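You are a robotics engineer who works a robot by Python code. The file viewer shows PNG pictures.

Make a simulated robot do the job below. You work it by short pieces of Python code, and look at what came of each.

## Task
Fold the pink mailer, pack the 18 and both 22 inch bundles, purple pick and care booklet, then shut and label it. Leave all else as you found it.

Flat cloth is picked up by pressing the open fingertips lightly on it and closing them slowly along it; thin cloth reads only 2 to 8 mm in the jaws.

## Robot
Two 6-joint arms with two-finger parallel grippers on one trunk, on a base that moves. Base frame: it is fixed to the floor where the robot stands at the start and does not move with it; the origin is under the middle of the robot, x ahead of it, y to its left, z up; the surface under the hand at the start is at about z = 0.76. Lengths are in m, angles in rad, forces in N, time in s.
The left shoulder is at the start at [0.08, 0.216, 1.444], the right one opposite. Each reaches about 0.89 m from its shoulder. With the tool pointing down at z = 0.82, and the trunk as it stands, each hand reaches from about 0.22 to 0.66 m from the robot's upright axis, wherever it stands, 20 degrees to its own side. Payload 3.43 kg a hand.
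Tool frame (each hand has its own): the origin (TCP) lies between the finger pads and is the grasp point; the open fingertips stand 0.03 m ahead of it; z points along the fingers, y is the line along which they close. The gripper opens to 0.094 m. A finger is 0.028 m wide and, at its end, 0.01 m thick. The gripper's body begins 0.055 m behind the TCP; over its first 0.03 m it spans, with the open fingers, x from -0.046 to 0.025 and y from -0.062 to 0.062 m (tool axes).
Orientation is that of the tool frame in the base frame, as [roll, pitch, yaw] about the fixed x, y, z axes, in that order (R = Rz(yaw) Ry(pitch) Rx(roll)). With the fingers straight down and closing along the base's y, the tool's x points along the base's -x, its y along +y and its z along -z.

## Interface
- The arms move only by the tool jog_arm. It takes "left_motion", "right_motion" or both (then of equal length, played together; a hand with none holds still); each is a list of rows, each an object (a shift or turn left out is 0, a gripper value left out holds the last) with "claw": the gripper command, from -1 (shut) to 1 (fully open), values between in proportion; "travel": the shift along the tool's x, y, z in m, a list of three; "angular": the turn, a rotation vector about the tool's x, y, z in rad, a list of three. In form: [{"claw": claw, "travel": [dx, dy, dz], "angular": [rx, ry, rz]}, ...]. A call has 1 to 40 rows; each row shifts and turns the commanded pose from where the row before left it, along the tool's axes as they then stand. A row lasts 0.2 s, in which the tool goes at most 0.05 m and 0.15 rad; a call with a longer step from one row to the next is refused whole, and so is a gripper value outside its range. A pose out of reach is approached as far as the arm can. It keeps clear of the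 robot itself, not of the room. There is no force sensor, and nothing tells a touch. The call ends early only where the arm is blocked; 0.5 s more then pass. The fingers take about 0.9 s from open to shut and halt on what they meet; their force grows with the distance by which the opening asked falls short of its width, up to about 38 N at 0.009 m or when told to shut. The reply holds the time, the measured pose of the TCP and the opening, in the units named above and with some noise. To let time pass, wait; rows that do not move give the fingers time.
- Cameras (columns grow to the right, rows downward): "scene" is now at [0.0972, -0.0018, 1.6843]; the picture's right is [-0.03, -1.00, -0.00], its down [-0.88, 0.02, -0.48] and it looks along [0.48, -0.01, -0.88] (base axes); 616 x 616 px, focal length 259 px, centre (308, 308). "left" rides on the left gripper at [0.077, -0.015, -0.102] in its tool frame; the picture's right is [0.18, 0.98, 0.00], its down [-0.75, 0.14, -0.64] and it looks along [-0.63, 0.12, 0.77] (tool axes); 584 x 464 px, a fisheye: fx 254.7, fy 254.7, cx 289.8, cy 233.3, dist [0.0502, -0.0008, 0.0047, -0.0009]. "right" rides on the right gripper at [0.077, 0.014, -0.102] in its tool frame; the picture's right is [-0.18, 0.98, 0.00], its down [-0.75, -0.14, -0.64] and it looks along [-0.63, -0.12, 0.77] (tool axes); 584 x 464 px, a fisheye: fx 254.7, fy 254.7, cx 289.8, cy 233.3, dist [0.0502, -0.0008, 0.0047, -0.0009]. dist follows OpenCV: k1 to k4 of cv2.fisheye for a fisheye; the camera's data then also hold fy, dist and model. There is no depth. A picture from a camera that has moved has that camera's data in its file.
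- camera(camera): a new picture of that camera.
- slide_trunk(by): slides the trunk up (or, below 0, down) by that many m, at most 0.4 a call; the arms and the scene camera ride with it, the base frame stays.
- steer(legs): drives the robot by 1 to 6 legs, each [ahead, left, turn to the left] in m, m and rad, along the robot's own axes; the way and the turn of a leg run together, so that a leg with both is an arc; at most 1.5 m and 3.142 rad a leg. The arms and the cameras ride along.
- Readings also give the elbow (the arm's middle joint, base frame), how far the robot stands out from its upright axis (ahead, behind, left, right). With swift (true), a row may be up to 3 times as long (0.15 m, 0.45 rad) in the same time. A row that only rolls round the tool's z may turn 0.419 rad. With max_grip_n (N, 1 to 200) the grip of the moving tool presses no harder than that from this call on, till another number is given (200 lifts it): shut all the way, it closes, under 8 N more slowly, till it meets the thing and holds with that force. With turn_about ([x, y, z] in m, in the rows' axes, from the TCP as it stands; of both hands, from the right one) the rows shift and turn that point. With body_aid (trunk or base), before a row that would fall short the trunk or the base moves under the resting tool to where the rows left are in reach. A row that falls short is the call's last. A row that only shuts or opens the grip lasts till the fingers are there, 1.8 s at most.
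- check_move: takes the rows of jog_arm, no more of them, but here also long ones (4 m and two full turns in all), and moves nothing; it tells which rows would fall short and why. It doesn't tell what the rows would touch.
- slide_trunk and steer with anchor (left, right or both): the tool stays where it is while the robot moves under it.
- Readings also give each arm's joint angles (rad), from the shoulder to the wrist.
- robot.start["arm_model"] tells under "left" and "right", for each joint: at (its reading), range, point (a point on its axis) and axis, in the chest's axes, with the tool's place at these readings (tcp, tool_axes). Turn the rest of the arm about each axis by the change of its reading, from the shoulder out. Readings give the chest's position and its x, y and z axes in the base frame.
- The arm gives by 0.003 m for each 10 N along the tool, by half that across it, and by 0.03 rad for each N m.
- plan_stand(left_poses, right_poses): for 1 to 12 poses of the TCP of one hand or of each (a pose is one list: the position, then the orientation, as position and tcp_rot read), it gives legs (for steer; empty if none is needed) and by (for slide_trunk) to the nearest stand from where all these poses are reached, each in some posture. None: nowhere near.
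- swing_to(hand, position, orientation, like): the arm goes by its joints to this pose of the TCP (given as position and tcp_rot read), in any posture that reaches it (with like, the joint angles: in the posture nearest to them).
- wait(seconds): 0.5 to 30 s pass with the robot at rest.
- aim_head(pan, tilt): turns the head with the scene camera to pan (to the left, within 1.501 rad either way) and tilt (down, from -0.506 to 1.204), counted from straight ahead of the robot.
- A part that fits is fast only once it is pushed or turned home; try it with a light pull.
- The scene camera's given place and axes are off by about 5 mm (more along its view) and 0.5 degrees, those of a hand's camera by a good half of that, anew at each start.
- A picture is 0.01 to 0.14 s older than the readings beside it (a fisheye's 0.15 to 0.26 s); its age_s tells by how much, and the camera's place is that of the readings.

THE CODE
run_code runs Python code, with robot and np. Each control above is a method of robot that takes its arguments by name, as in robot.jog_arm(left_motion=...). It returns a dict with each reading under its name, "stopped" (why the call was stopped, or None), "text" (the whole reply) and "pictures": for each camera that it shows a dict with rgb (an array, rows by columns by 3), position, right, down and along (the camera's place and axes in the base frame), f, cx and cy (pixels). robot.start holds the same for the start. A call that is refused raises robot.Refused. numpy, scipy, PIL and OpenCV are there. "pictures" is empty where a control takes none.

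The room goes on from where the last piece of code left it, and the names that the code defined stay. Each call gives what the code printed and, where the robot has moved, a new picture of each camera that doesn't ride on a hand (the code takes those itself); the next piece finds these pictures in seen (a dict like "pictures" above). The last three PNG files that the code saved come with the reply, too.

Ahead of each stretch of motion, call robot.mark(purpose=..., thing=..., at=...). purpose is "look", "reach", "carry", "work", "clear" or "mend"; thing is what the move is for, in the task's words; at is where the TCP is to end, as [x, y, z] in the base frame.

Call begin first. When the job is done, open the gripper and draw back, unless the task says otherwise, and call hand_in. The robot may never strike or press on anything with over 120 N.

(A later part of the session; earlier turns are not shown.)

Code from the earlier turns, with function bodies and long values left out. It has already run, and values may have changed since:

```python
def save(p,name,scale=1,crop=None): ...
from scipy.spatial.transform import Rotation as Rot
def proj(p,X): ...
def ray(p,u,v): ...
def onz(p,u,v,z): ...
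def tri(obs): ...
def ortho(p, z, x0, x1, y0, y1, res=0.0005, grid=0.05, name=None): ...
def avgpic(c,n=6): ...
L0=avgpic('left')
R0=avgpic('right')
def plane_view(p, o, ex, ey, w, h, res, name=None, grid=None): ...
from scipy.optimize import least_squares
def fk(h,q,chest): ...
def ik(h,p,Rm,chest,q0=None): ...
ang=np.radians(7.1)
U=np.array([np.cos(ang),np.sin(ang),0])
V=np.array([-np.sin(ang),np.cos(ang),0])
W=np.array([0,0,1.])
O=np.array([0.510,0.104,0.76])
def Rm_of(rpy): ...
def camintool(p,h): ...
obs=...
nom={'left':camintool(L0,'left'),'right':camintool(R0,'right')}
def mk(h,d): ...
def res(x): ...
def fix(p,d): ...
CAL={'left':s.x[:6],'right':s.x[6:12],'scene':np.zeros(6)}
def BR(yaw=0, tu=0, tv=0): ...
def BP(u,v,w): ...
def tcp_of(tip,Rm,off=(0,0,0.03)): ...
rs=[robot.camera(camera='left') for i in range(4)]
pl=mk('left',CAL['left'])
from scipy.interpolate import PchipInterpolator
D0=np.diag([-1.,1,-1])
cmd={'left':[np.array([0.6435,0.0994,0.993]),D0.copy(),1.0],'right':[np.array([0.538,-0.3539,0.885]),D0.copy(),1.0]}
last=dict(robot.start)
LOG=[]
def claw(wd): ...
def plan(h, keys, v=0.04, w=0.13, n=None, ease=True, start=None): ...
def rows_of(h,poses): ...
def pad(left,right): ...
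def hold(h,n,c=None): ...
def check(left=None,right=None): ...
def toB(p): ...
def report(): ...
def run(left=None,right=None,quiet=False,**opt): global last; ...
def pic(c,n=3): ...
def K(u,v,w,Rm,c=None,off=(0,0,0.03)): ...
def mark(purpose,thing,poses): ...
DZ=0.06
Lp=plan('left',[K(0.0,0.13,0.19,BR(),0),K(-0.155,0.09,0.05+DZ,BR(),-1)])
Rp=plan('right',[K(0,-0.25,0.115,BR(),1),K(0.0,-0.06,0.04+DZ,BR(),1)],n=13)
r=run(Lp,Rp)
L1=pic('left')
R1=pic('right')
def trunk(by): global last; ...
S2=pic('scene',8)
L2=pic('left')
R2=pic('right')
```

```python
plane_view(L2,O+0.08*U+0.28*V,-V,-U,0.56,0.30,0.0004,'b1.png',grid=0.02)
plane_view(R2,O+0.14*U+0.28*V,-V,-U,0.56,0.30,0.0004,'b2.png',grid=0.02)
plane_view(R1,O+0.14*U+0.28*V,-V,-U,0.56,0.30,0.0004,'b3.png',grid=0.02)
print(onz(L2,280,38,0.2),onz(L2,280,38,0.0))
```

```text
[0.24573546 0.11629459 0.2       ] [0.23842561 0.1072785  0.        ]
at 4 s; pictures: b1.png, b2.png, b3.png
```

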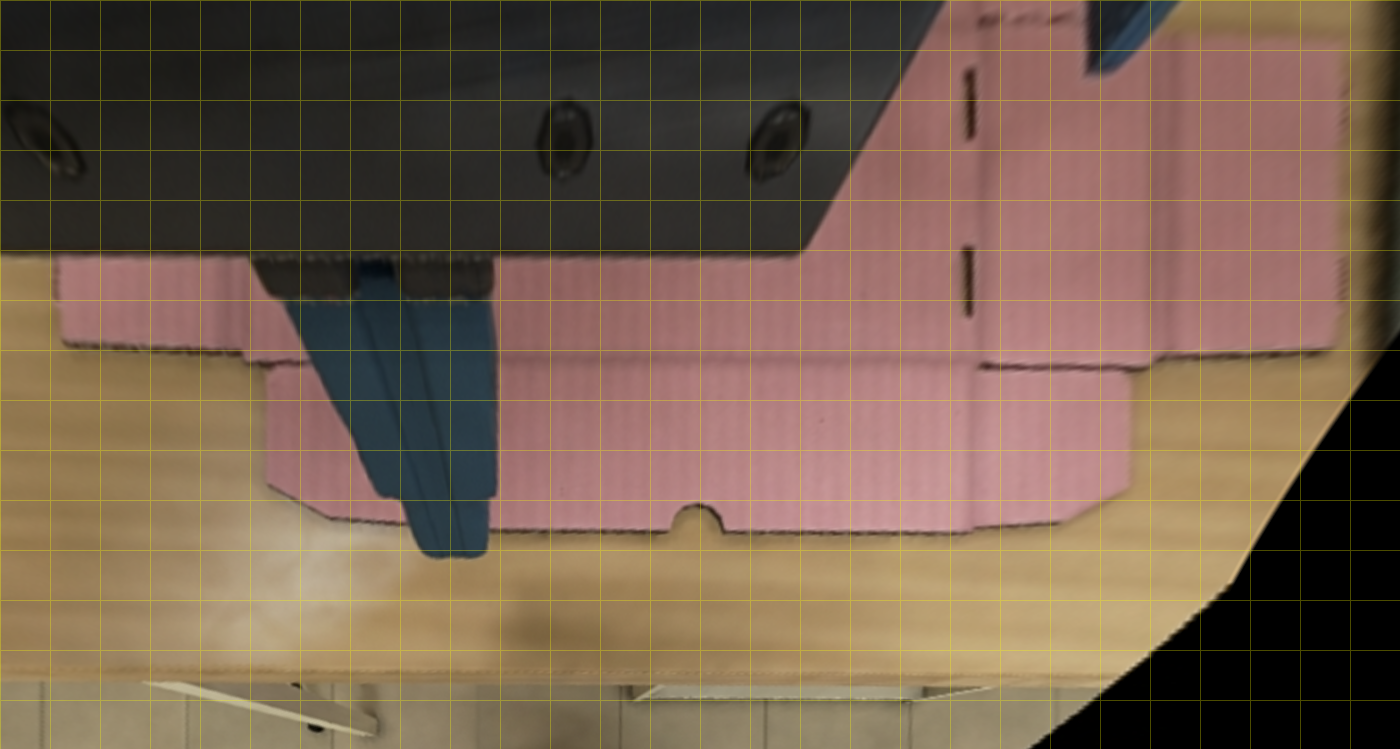

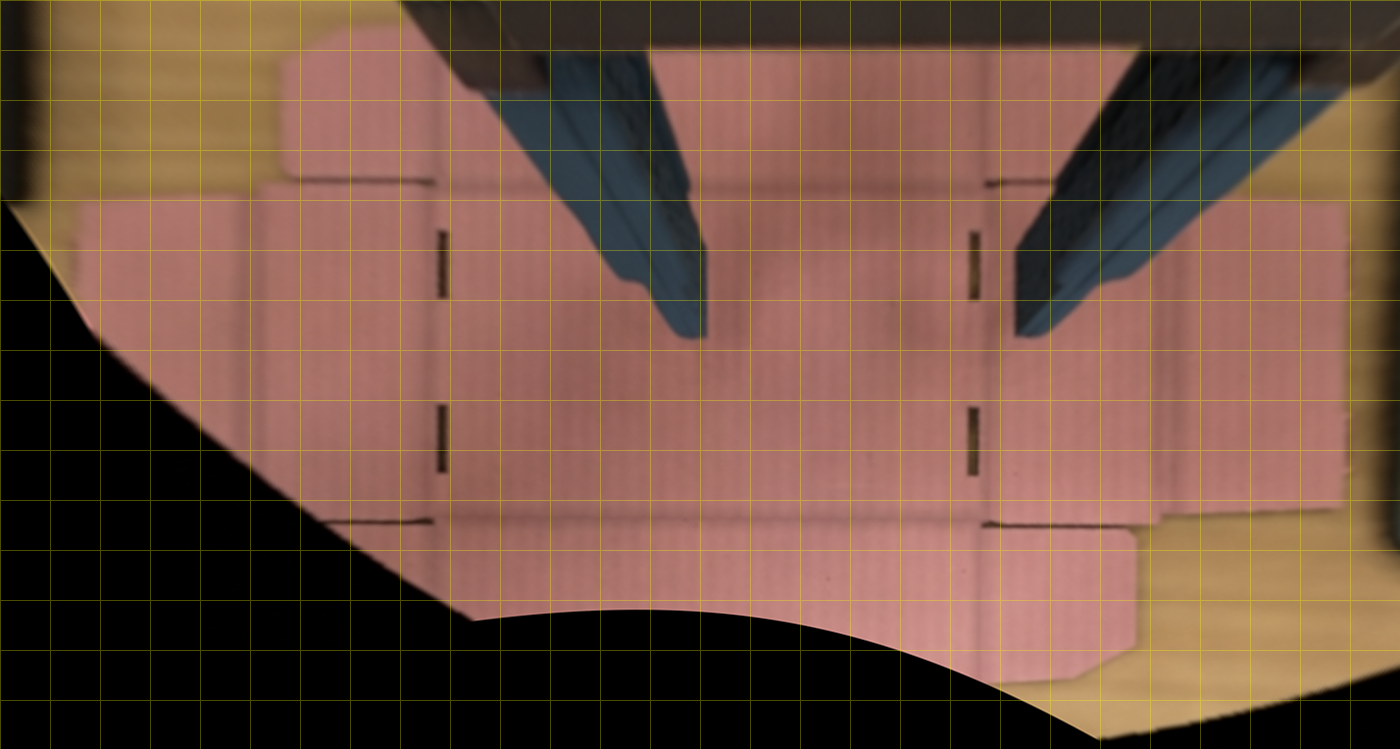

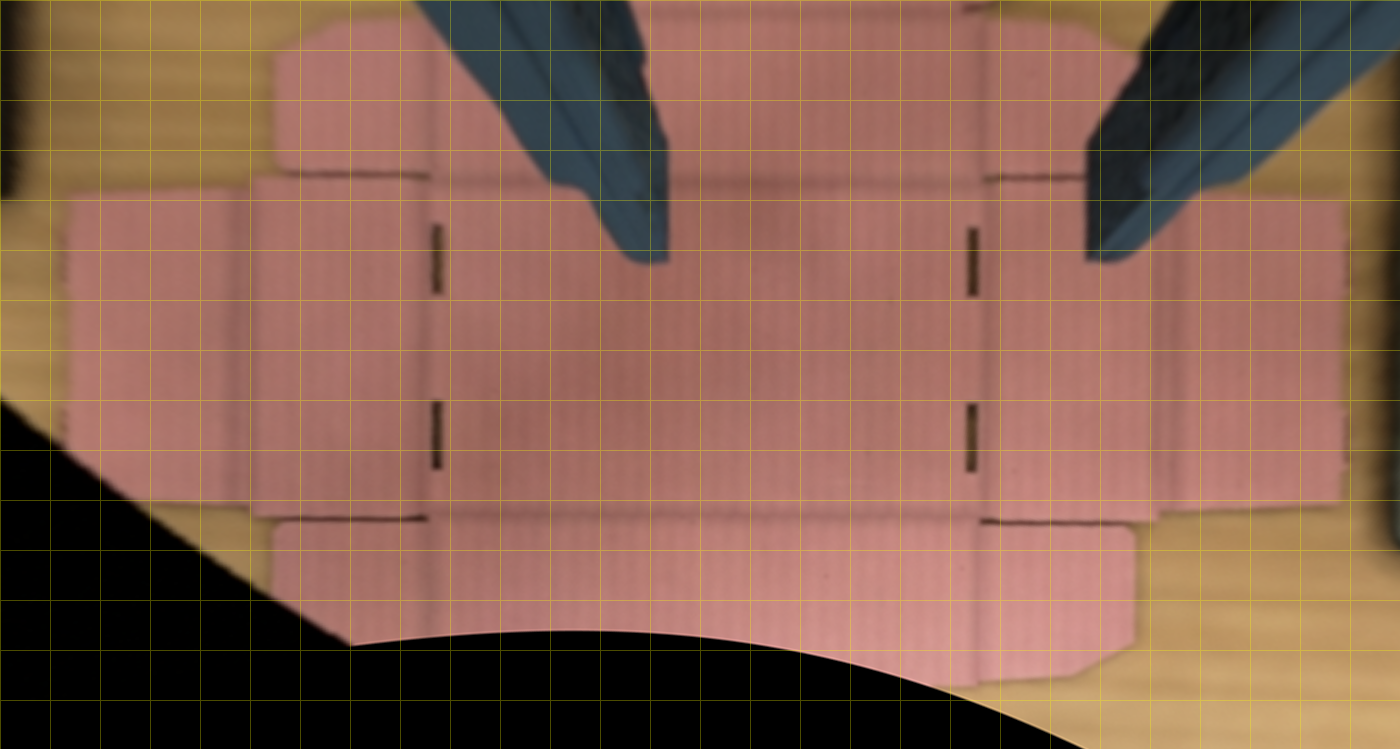

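```python
def slots(p):
    out={}
    for su in(1,-1):
        for sv in (1,-1):
            c=BP(su*0.035,sv*0.1075,0); r=0.0003
            o=c+0.024*U+0.012*V
            im=plane_view(p,o,-V,-U,0.024,0.048,r).astype(float)
            g=im[...,0]; bg=np.median(g); wgt=np.clip(bg*0.8-g,0,None)
            pink=(im[...,0]>im[...,2]*1.15).mean()
            if pink<0.85 or wgt.sum()<500 or (wgt>0).mean()>0.25: continue
            yy,xx=np.indices(g.shape); cx=(wgt*(xx+.5)).sum()/wgt.sum(); cy=(wgt*(yy+.5)).sum()/wgt.sum()
            X=o-V*cx*r-U*cy*r; out[(su,sv)]=(proj(p,X),np.round(toB(X)[:2],4),round((wgt>0).mean(),2))
    return out
views={'L0':L0,'L1':L1,'L2':L2,'R0':R0,'R1':R1,'R2':R2}
SL={k:slots(p) for k,p in views.items()}
for k in SL: print(k,{a:(b[1],b[2]) for a,b in SL[k].items()})
poses={'L0':(np.array([0.6435,0.0994,0.993]),D0),'R0':(np.array([0.538,-0.3539,0.885]),D0),
 'L1':(Lp[-1][0],Lp[-1][1]),'R1':(Rp[-1][0],Rp[-1][1]),'L2':(Lp[-1][0]-[0,0,.06],Lp[-1][1]),'R2':(Rp[-1][0]-[0,0,.06],Rp[-1][1])}
def orth(C):
    a,b,c=np.linalg.svd(C); return a@c
MT={'left':(np.array([0.077,-0.015,-0.102]),orth(nom['left'][1])),'right':(np.array([0.077,0.0145,-0.102]),orth(nom['right'][1]))}
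def camfrom(h,p,Rm,d,base=L0):
    t,C=MT[h]; C2=Rm@C@Rot.from_rotvec(d[3:6]).as_matrix()
    return dict(base,position=p+Rm@(t+d[:3]),right=C2[:,0],down=C2[:,1],along=C2[:,2])
def res(x):
    out=[]; d={'left':x[:6],'right':x[6:12]}; hw,tz=x[12:14]; ou,ov,ow,ya,a,b=x[14:20]
    T=np.array([[hw,-.047,tz],[-hw,-.047,tz],[hw,.047,tz],[-hw,.047,tz]])
    for h in d:
        out+=list(((proj(camfrom(h,np.zeros(3),np.eye(3),d[h]),T)-obs[h])/np.array([[.5,.5],[.5,1.2],[.5,.5],[.5,.8]])).ravel())
        out+=list(d[h][:3]/0.002)+list(d[h][3:]/0.005)
    for i,k in enumerate(SL):
        h='left' if k[0]=='L' else 'right'; e=x[20+6*i:26+6*i]
        c=camfrom(h,poses[k][0]+e[:3],Rot.from_rotvec(e[3:]).as_matrix()@poses[k][1],d[h]); out+=list(e[:3]/0.0005)+list(e[3:]/0.0015)
        for (su,sv),o in SL[k].items():
            if k=='L0' and su==-1: continue
            uu,vv=su*a,sv*b; X=BP(ou+uu-ya*vv,ov+vv+ya*uu,ow)
            out+=list((proj(c,X)-o[0])/0.4)
    out+=[(hw-.014)/.0005,(tz-.03)/.0007]
    return np.array(out)
s=least_squares(res,np.r_[np.zeros(12),.014,.03,0,0,0,0,.035,.1075,np.zeros(36)],x_scale=0.001); print(np.round(s.x[:20],4)); print(np.round(s.fun,1))
```

```text
L0 {(1, 1): (array([0.0354, 0.1085]), np.float64(0.14)), (1, -1): (array([ 0.034 , -0.1067]), np.float64(0.13))}
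L1 {(1, -1): (array([ 0.0386, -0.1084]), np.float64(0.12)), (-1, -1): (array([-0.0318, -0.1077]), np.float64(0.12))}
L2 {(1, -1): (array([ 0.0386, -0.1083]), np.float64(0.11)), (-1, -1): (array([-0.0312, -0.1074]), np.float64(0.13))}
R0 {(1, -1): (array([ 0.0195, -0.1008]), np.float64(0.16))}
R1 {(1, 1): (array([0.0361, 0.1053]), np.float64(0.14)), (1, -1): (array([ 0.0349, -0.1093]), np.float64(0.13)), (-1, 1): (array([-0.0346,  0.1053]), np.float64(0.12)), (-1, -1): (array([-0.0345, -0.1088]), np.float64(0.12))}
R2 {(1, 1): (array([0.0342, 0.103 ]), np.float64(0.13)), (1, -1): (array([ 0.0339, -0.1101]), np.float64(0.12)), (-1, 1): (array([-0.036 ,  0.1032]), np.float64(0.12)), (-1, -1): (array([-0.0356, -0.1095]), np.float64(0.12))}
[-0.0014 -0.0007  0.0026  0.0062 -0.0095  0.0021  0.0006  0.0015  0.0021
 -0.001  -0.0149  0.0225  0.0136  0.0294 -0.     -0.0029  0.0036 -0.0231
  0.0344  0.1053]
[-0.3  0.2  0.6 -0.2  0.2 -0.3 -0.3  1.3 -0.7 -0.4  1.3  1.2 -1.9  0.4
  0.2  2.5  0.9  1.4 -0.8 -2.3 -0.4 -2.2  0.3  0.8  1.  -0.2 -3.   4.5
 -0.9 -1.  -0.6 -0.9  0.4 -0.6 -1.7  0.6  0.4 -1.9  0.1  0.6 -0.5  0.5
  0.2  0.2 -0.5 -0.4  1.2  0.3  0.1 -0.1  0.2 -0.1 -0.2 -0.1 -0.6  0.3
  0.4 -0.1  3.6 -0.5  0.7  0.6 -1.3 -3.8 -0.9  3.6 -1.8 -0.2 -1.3 -0.6
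  0.7  0.4 -0.3 -1.3  0.7  0.1 -0.4  0.4 -0.4 -0.9 -1.   1.2  1.4  0.8
  0.4  0.2  1.2 -0.9  0.6  0.   0.5  1.  -1.1 -0.4 -0.7 -0.8]
at 4 s; pictures: none, as the robot has not moved
```

```python
SL['R0']={(1,-1):(np.array([569.5,137.2]),0,0)}
s=least_squares(res,np.r_[np.zeros(12),.014,.03,0,0,0,0,.035,.1075,np.zeros(36)],x_scale=0.001); print(np.round(s.x[:20],4)); print(np.round(s.fun,1))
HC={'left':s.x[:6].copy(),'right':s.x[6:12].copy()}
ou,ov,ow,ya=s.x[14:18]
O=BP(ou,ov,ow); ang+=ya; U=np.array([np.cos(ang),np.sin(ang),0]); V=np.array([-np.sin(ang),np.cos(ang),0]); print(O,np.degrees(ang))
def hpic(h,n=3,use='auto'):
    p=avgpic(h,n); pm=np.array(last[h+'_position']); Rm=Rm_of(last[h+'_tcp_rot'])
    pc,Rc=cmd[h][:2]
    if use=='cmd' or (use=='auto' and np.linalg.norm(pm-pc)<0.002 and Rot.from_matrix(Rm@Rc.T).magnitude()<0.006): pm=0.7*pc+0.3*pm
    return camfrom(h,pm,Rm,HC[h],p)
L2c=camfrom('left',*poses['L2'],HC['left'],L2)
plane_view(L2c,O+0.08*U+0.28*V,-V,-U,0.56,0.30,0.0004,'b1.png',grid=0.02)
plane_view(S2,O+0.36*U+0.5*V,-V,-U,1.2,0.60,0.0008,'b2.png',grid=0.04)
```

```text
[-1.200e-03 -1.800e-03  2.800e-03  3.100e-03 -2.900e-03  1.300e-03
  6.000e-04 -1.000e-04  1.800e-03  1.900e-03 -2.500e-03  8.200e-03
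  1.360e-02  2.940e-02  8.000e-04 -2.400e-03  1.100e-03 -5.500e-03
  3.490e-02  1.067e-01]
[ 0.1 -0.2  0.6 -0.3  0.2  0.  -0.6  1.2 -0.6 -0.9  1.4  0.6 -0.6  0.3
  0.3 -0.3 -0.4  0.5  0.3  0.2 -1.  -0.8  0.3 -0.1  0.9  0.4 -0.5  1.6
  0.3 -0.5 -0.  -0.4 -0.2  0.7 -0.1 -0.7 -0.3  0.9 -0.3 -0.  -0.3  0.2
  0.3 -0.2  0.1 -0.3  0.  -0.2 -0.4 -0.4 -0.1 -0.1  0.1 -0.4  0.3  0.3
 -0.6 -0.7 -0.   0.1  0.2  0.2  0.   0.1  0.2  0.  -0.  -0.3 -0.7 -0.5
 -0.  -0.1 -0.4 -0.8  0.7  0.5 -0.5  0.8 -0.4 -0.7  0.6  1.2  0.9  0.6
 -0.  -0.4  0.8 -0.5  0.8  0.2 -0.   1.3 -0.7 -0.5 -0.8 -0.8]
[0.51109852 0.1016793  0.76110436] 6.784127586076487
at 4 s; pictures: b1.png, b2.png
```

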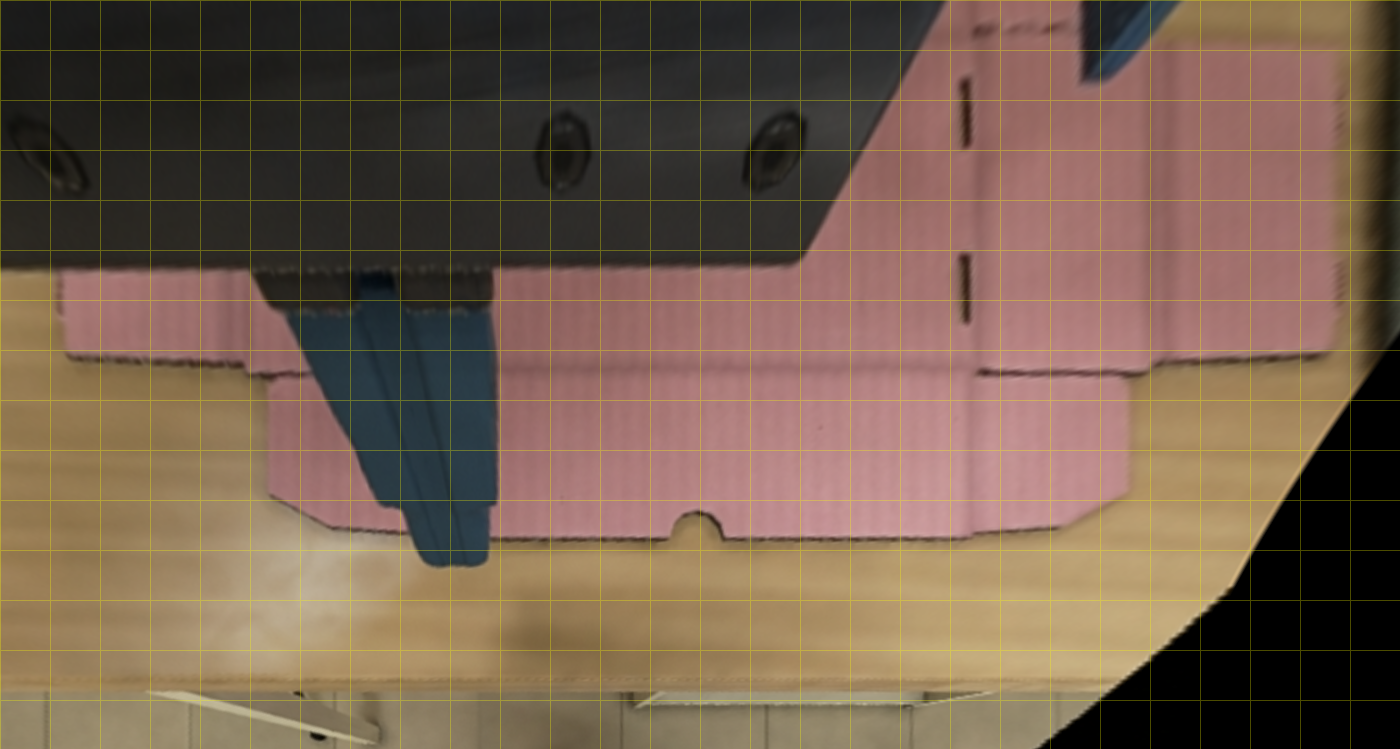

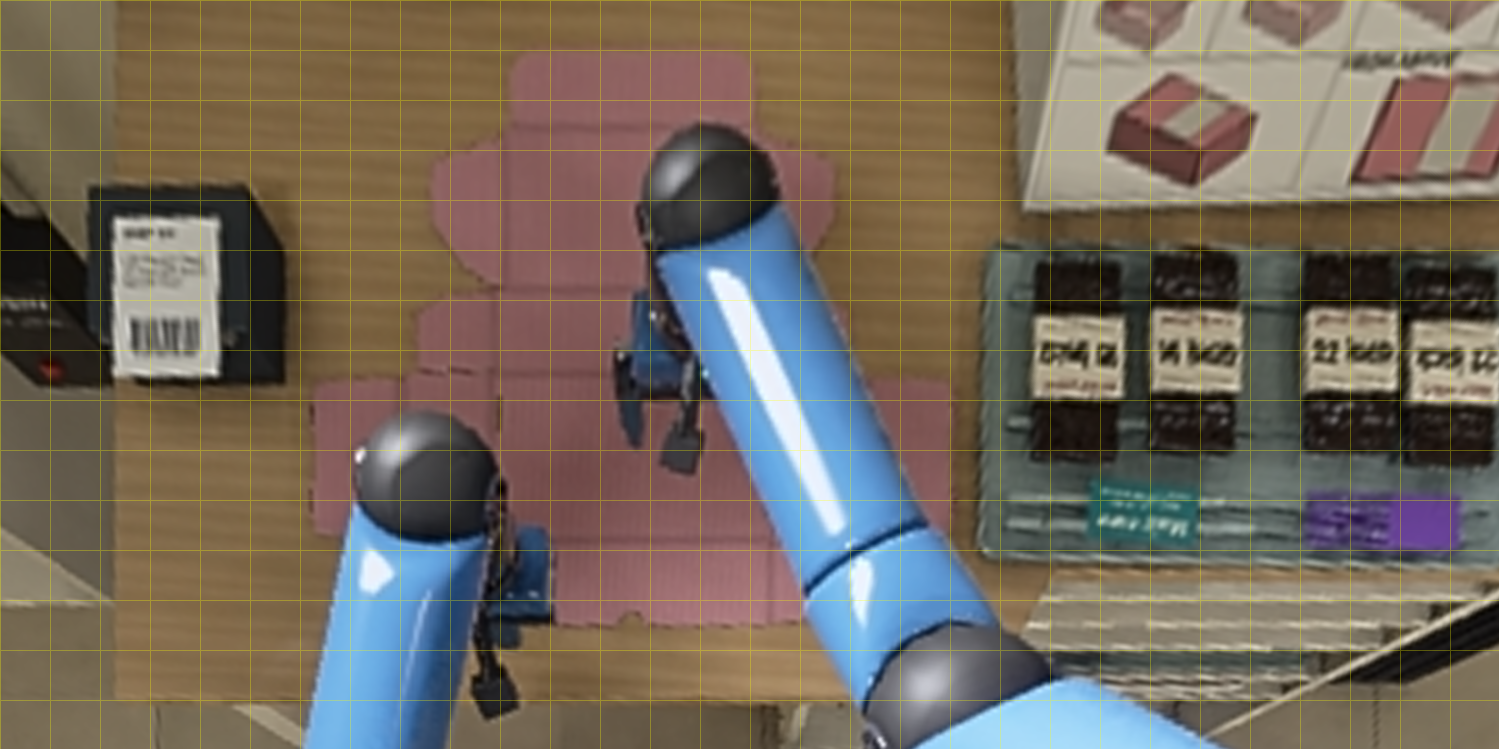

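```python
LEAD=(-0.014,0,0.0294)   # far (leading) edge of the fingertips
TIP=(0,0,0.0294)
Rp=plan('right',[K(0.0,-0.058,0.005,BR(),1,TIP)],v=0.02)+plan('right',[K(0.0,-0.058,-0.005,BR(),1,TIP)],n=2,start=K(0.0,-0.058,0.005,BR(),1,TIP))
Rl=BR(tu=1)
k1=K(-0.140,0.09,0.004,Rl,-1,LEAD); k2=K(-0.140,0.09,-0.0028,Rl,-1,LEAD)
Lp=plan('left',[k1],v=0.02)+plan('left',[k2],n=2,start=k1)
mark('reach','pink mailer front wall',Lp)
run(Lp,Rp)
L3=hpic('left'); save(L3,'l.png',2); R3=hpic('right'); save(R3,'r.png',2)
```

```text
left tip(box) [-0.1548  0.0892 -0.0017] meas-cmd [-0.0008 -0.0007  0.0015] rot err [-0.1 -0.2  0.1] w 0.0001 q [-0.15 -0.22  0.    1.82  0.01 -1.61  0.28]
right tip(box) [-0.0003 -0.0571  0.001 ] meas-cmd [-0.0004  0.0009  0.0066] rot err [ 0.  -0.1 -0.2] w 0.094 q [-0.53  0.49  0.    0.92  0.   -1.42  0.42]
chest [-0.0029, -0.0004, 1.3841] t 5.9
at 6 s; pictures: scene, l.png, r.png
```

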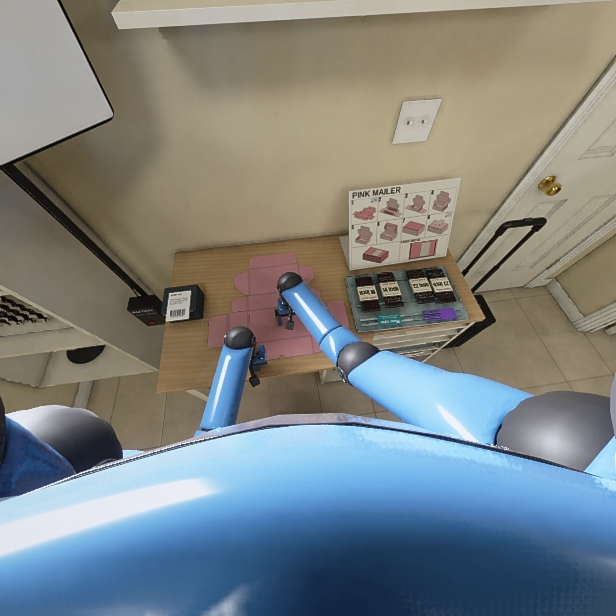

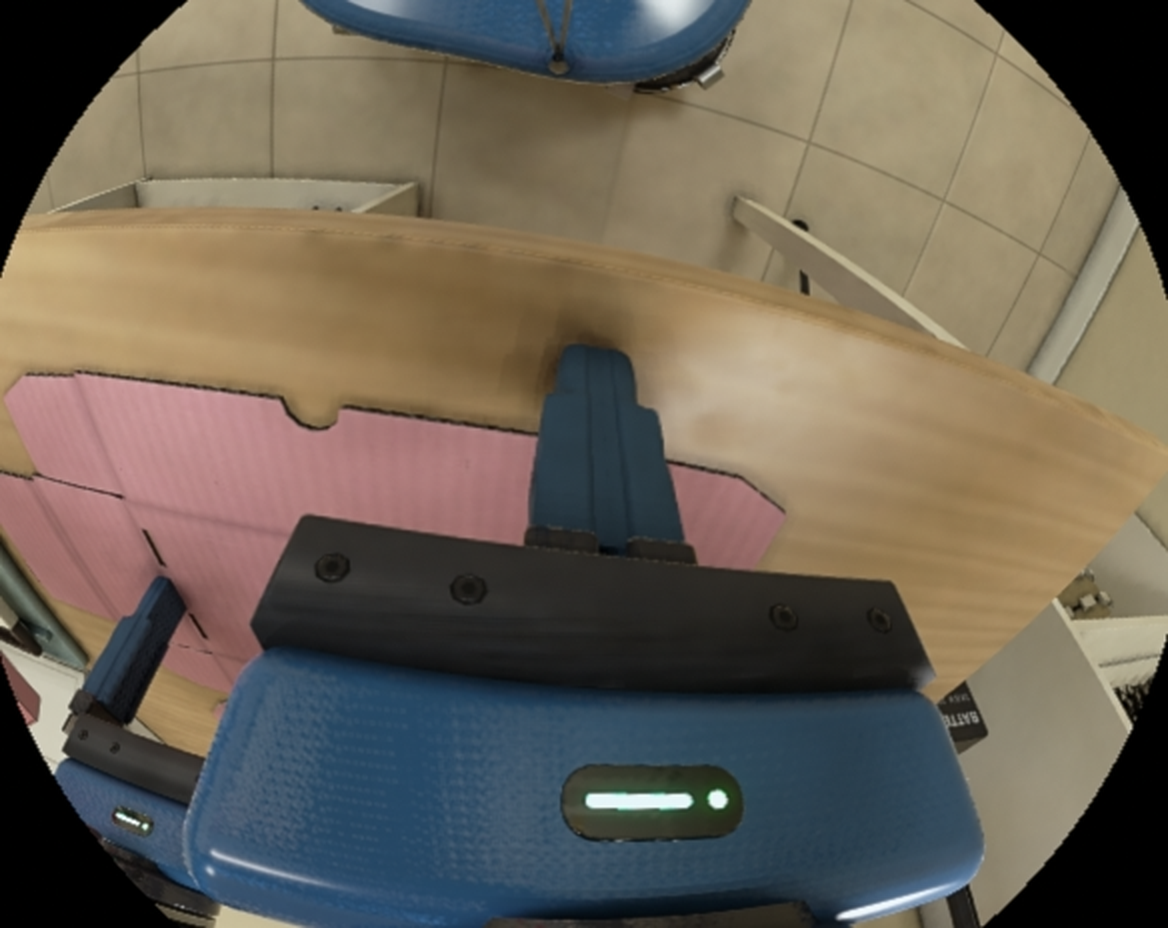

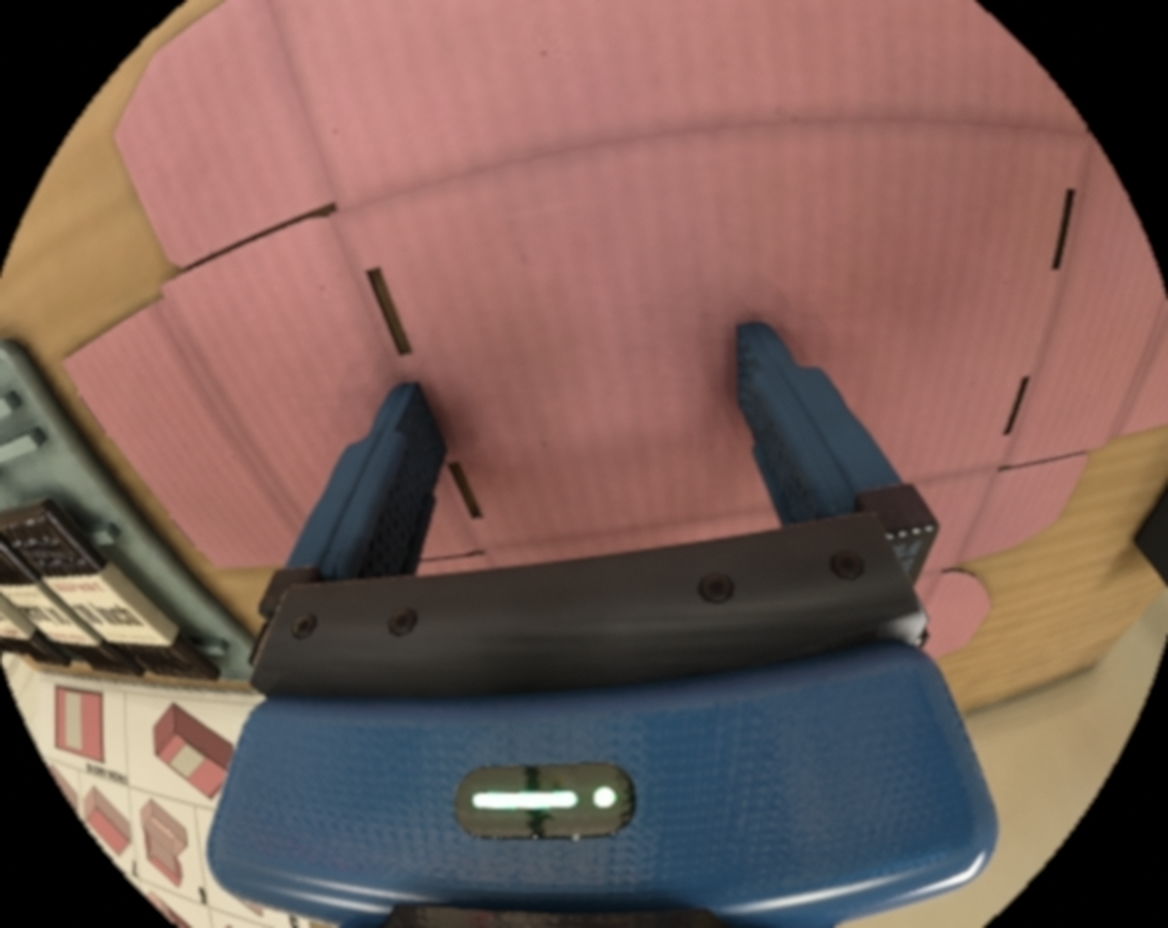

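```python
def arcF(th,r): t=np.radians(th); return (-0.0675-r*np.cos(t),-0.0015+r*np.sin(t))
seq=[(-0.136,-0.0028),(-0.1325,-0.0028),(-0.1305,-0.0028),(-0.1305,-0.0025)]+[arcF(t,0.063) for t in (2,6,11,17,23,28,30)]
Lp=[K(u,0.09,w,Rl,-1,LEAD) for u,w in seq]
mark('work','pink mailer front wall',Lp)
run(Lp)
L3=hpic('left'); save(L3,'l.png',2); R3=hpic('right'); save(R3,'r.png',2)
```

```text
left tip(box) [-0.1374  0.0902  0.029 ] meas-cmd [-0.0012  0.0003 -0.0006] rot err [-0.2  0.1  0.2] w 0.0001 q [-0.13 -0.18  0.    1.87  0.01 -1.72  0.26]
right tip(box) [ 0.0014 -0.0577  0.0018] meas-cmd [0.0013 0.0003 0.0074] rot err [ 0.  -0.1 -0.4] w 0.094 q [-0.53  0.49  0.    0.93  0.   -1.42  0.43]
chest [-0.0017, -0.0006, 1.3836] t 9.0
at 9 s; pictures: scene, l.png, r.png
```

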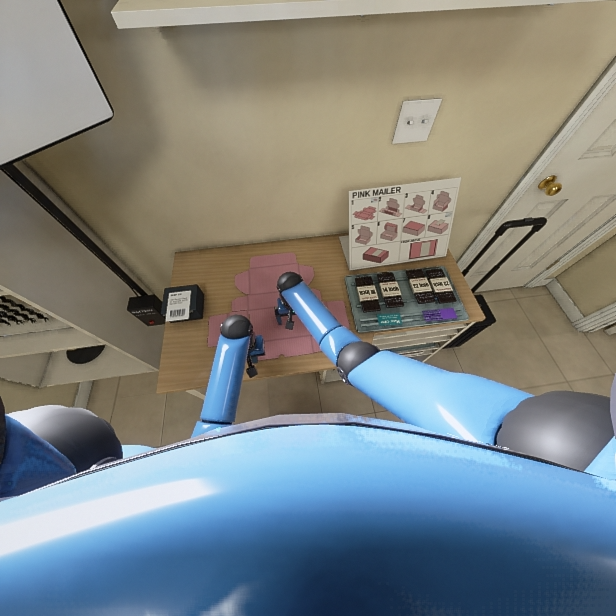

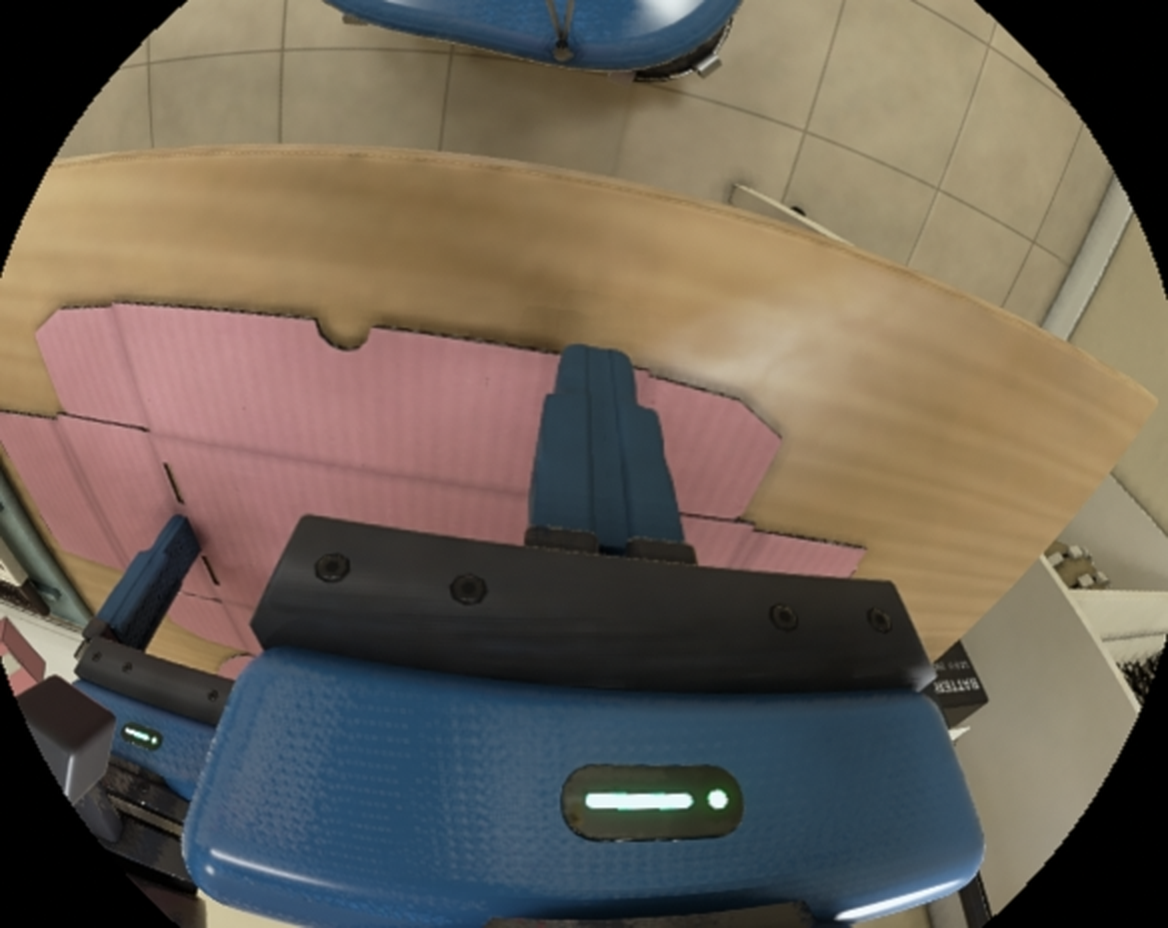

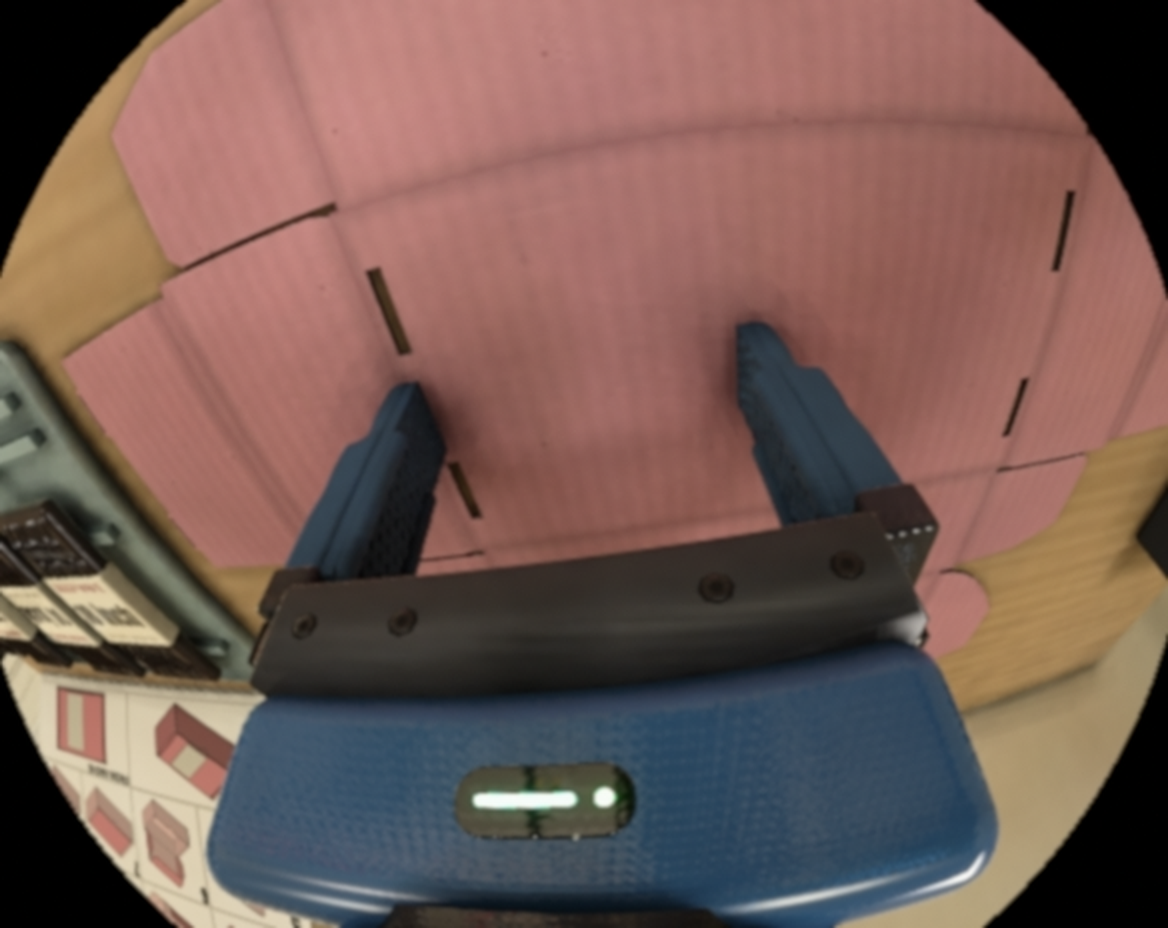

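```python
plane_view(L3,O+0.04*U+0.28*V,-V,-U,0.56,0.24,0.0004,'b1.png',grid=0.02)
plane_view(R3,O+0.08*U+0.28*V,-V,-U,0.56,0.24,0.0004,'b2.png',grid=0.02)
save(L3,'l.png',6,(200,140,400,240))
print({a:b[1] for a,b in slots(R3).items()},{a:b[1] for a,b in slots(L3).items()})
```

```text
{(1, 1): array([0.0368, 0.1064]), (-1, 1): array([-0.0333,  0.1071]), (-1, -1): array([-0.0305, -0.1067])} {(-1, -1): array([-0.0292, -0.1056])}
at 9 s; pictures: b1.png, b2.png, l.png
```

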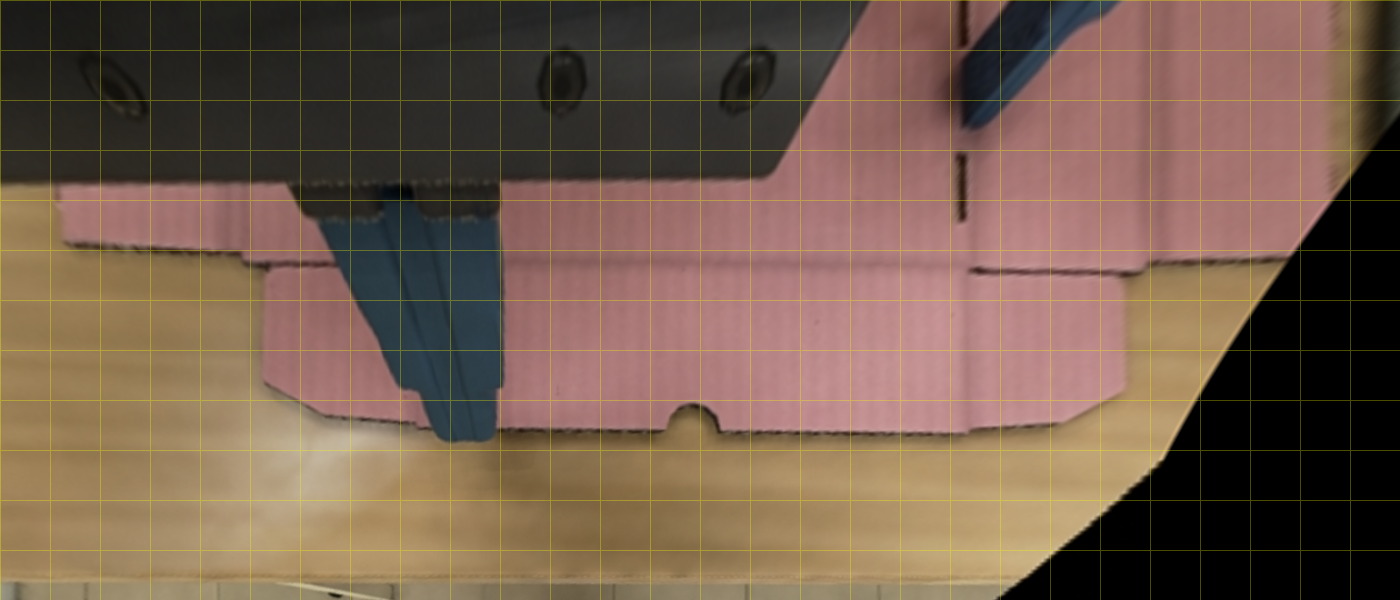

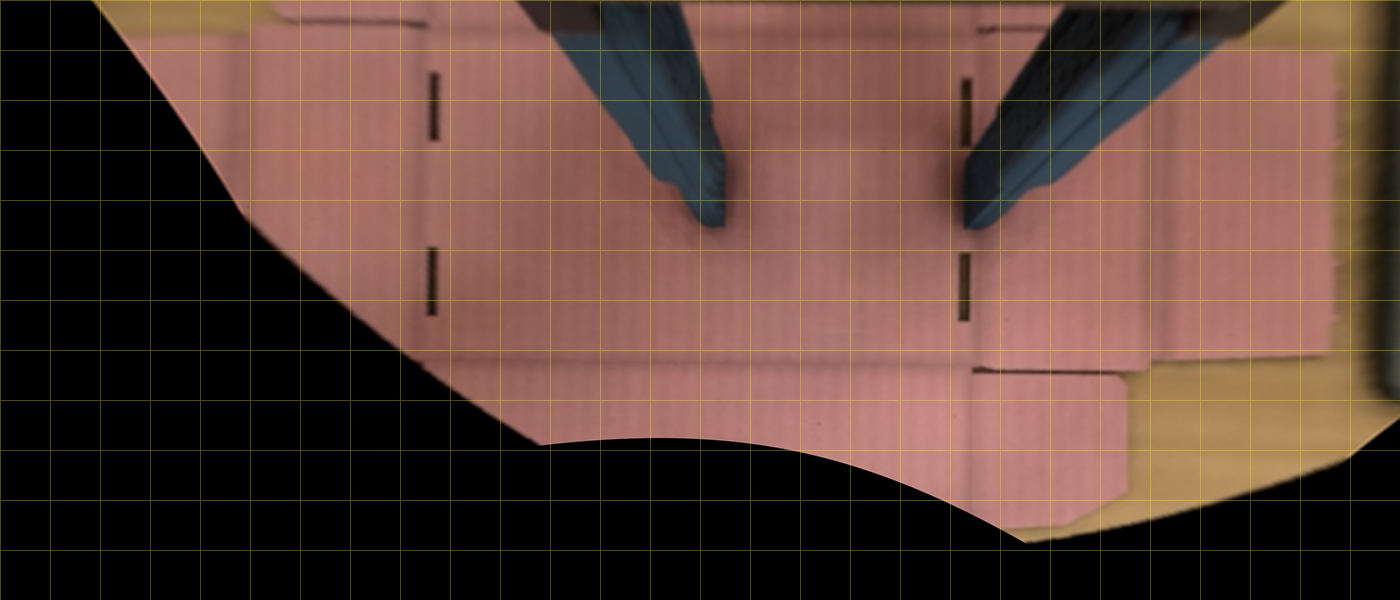

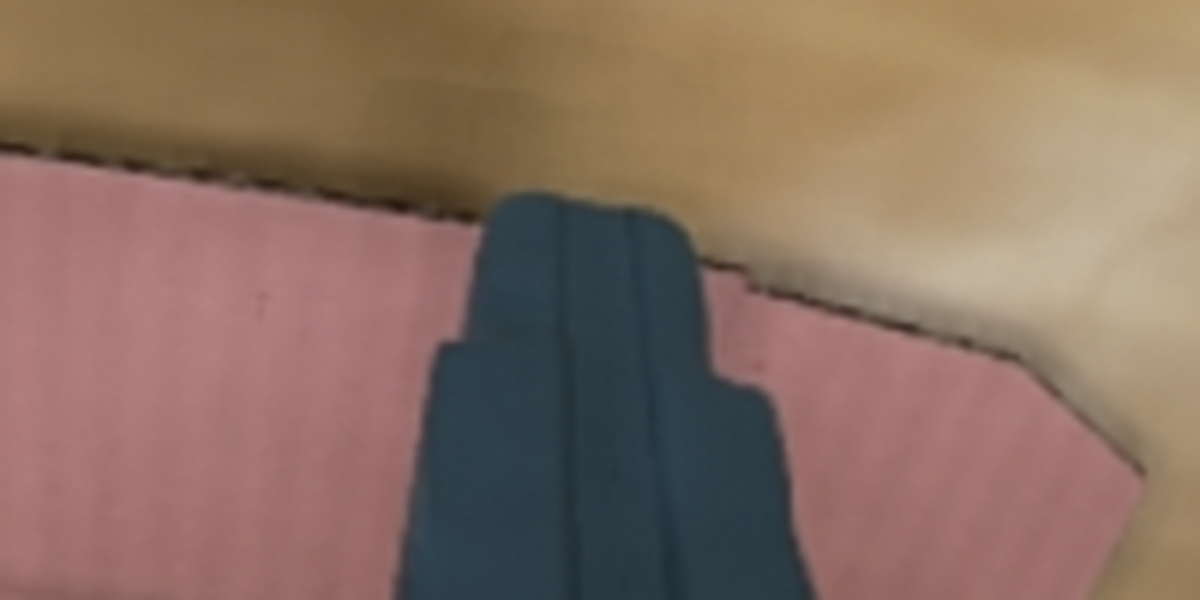

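```python
def arcF(th,r,uc=-0.065): t=np.radians(th); return (uc-r*np.cos(t),-0.0015+r*np.sin(t))
k1=K(-0.138,0.085,0.003,Rl,-1,LEAD)
Lp=plan('left',[K(-0.134,0.087,0.02,Rl,-1,LEAD),k1],v=0.015)
seq=[(-0.137,-0.0022),(-0.133,-0.0022),(-0.130,-0.0022),(-0.128,-0.0015)]+[arcF(t,0.0675-o) for t,o in ((5,.006),(13,.0075),(23,.009),(32,.010),(38,.0105))]
Lp+=[K(u,0.085,w,Rl,-1,LEAD) for u,w in seq]
mark('mend','pink mailer front wall',Lp)
run(Lp)
L3=hpic('left'); save(L3,'l.png',2); R3=hpic('right'); save(R3,'r.png',2)
```

```text
left tip(box) [-0.1242  0.0844  0.0329] meas-cmd [-0.0003 -0.0005 -0.0003] rot err [-0.2  0.1  0.2] w 0.0001 q [-0.14 -0.14  0.    1.85  0.01 -1.73  0.26]
right tip(box) [ 0.0033 -0.0566  0.0022] meas-cmd [0.0031 0.0014 0.0078] rot err [ 0.1 -0.2 -0.4] w 0.0939 q [-0.54  0.49  0.    0.93 -0.   -1.42  0.43]
chest [-0.0013, -0.0003, 1.3836] t 12.1
at 12 s; pictures: scene, l.png, r.png
```

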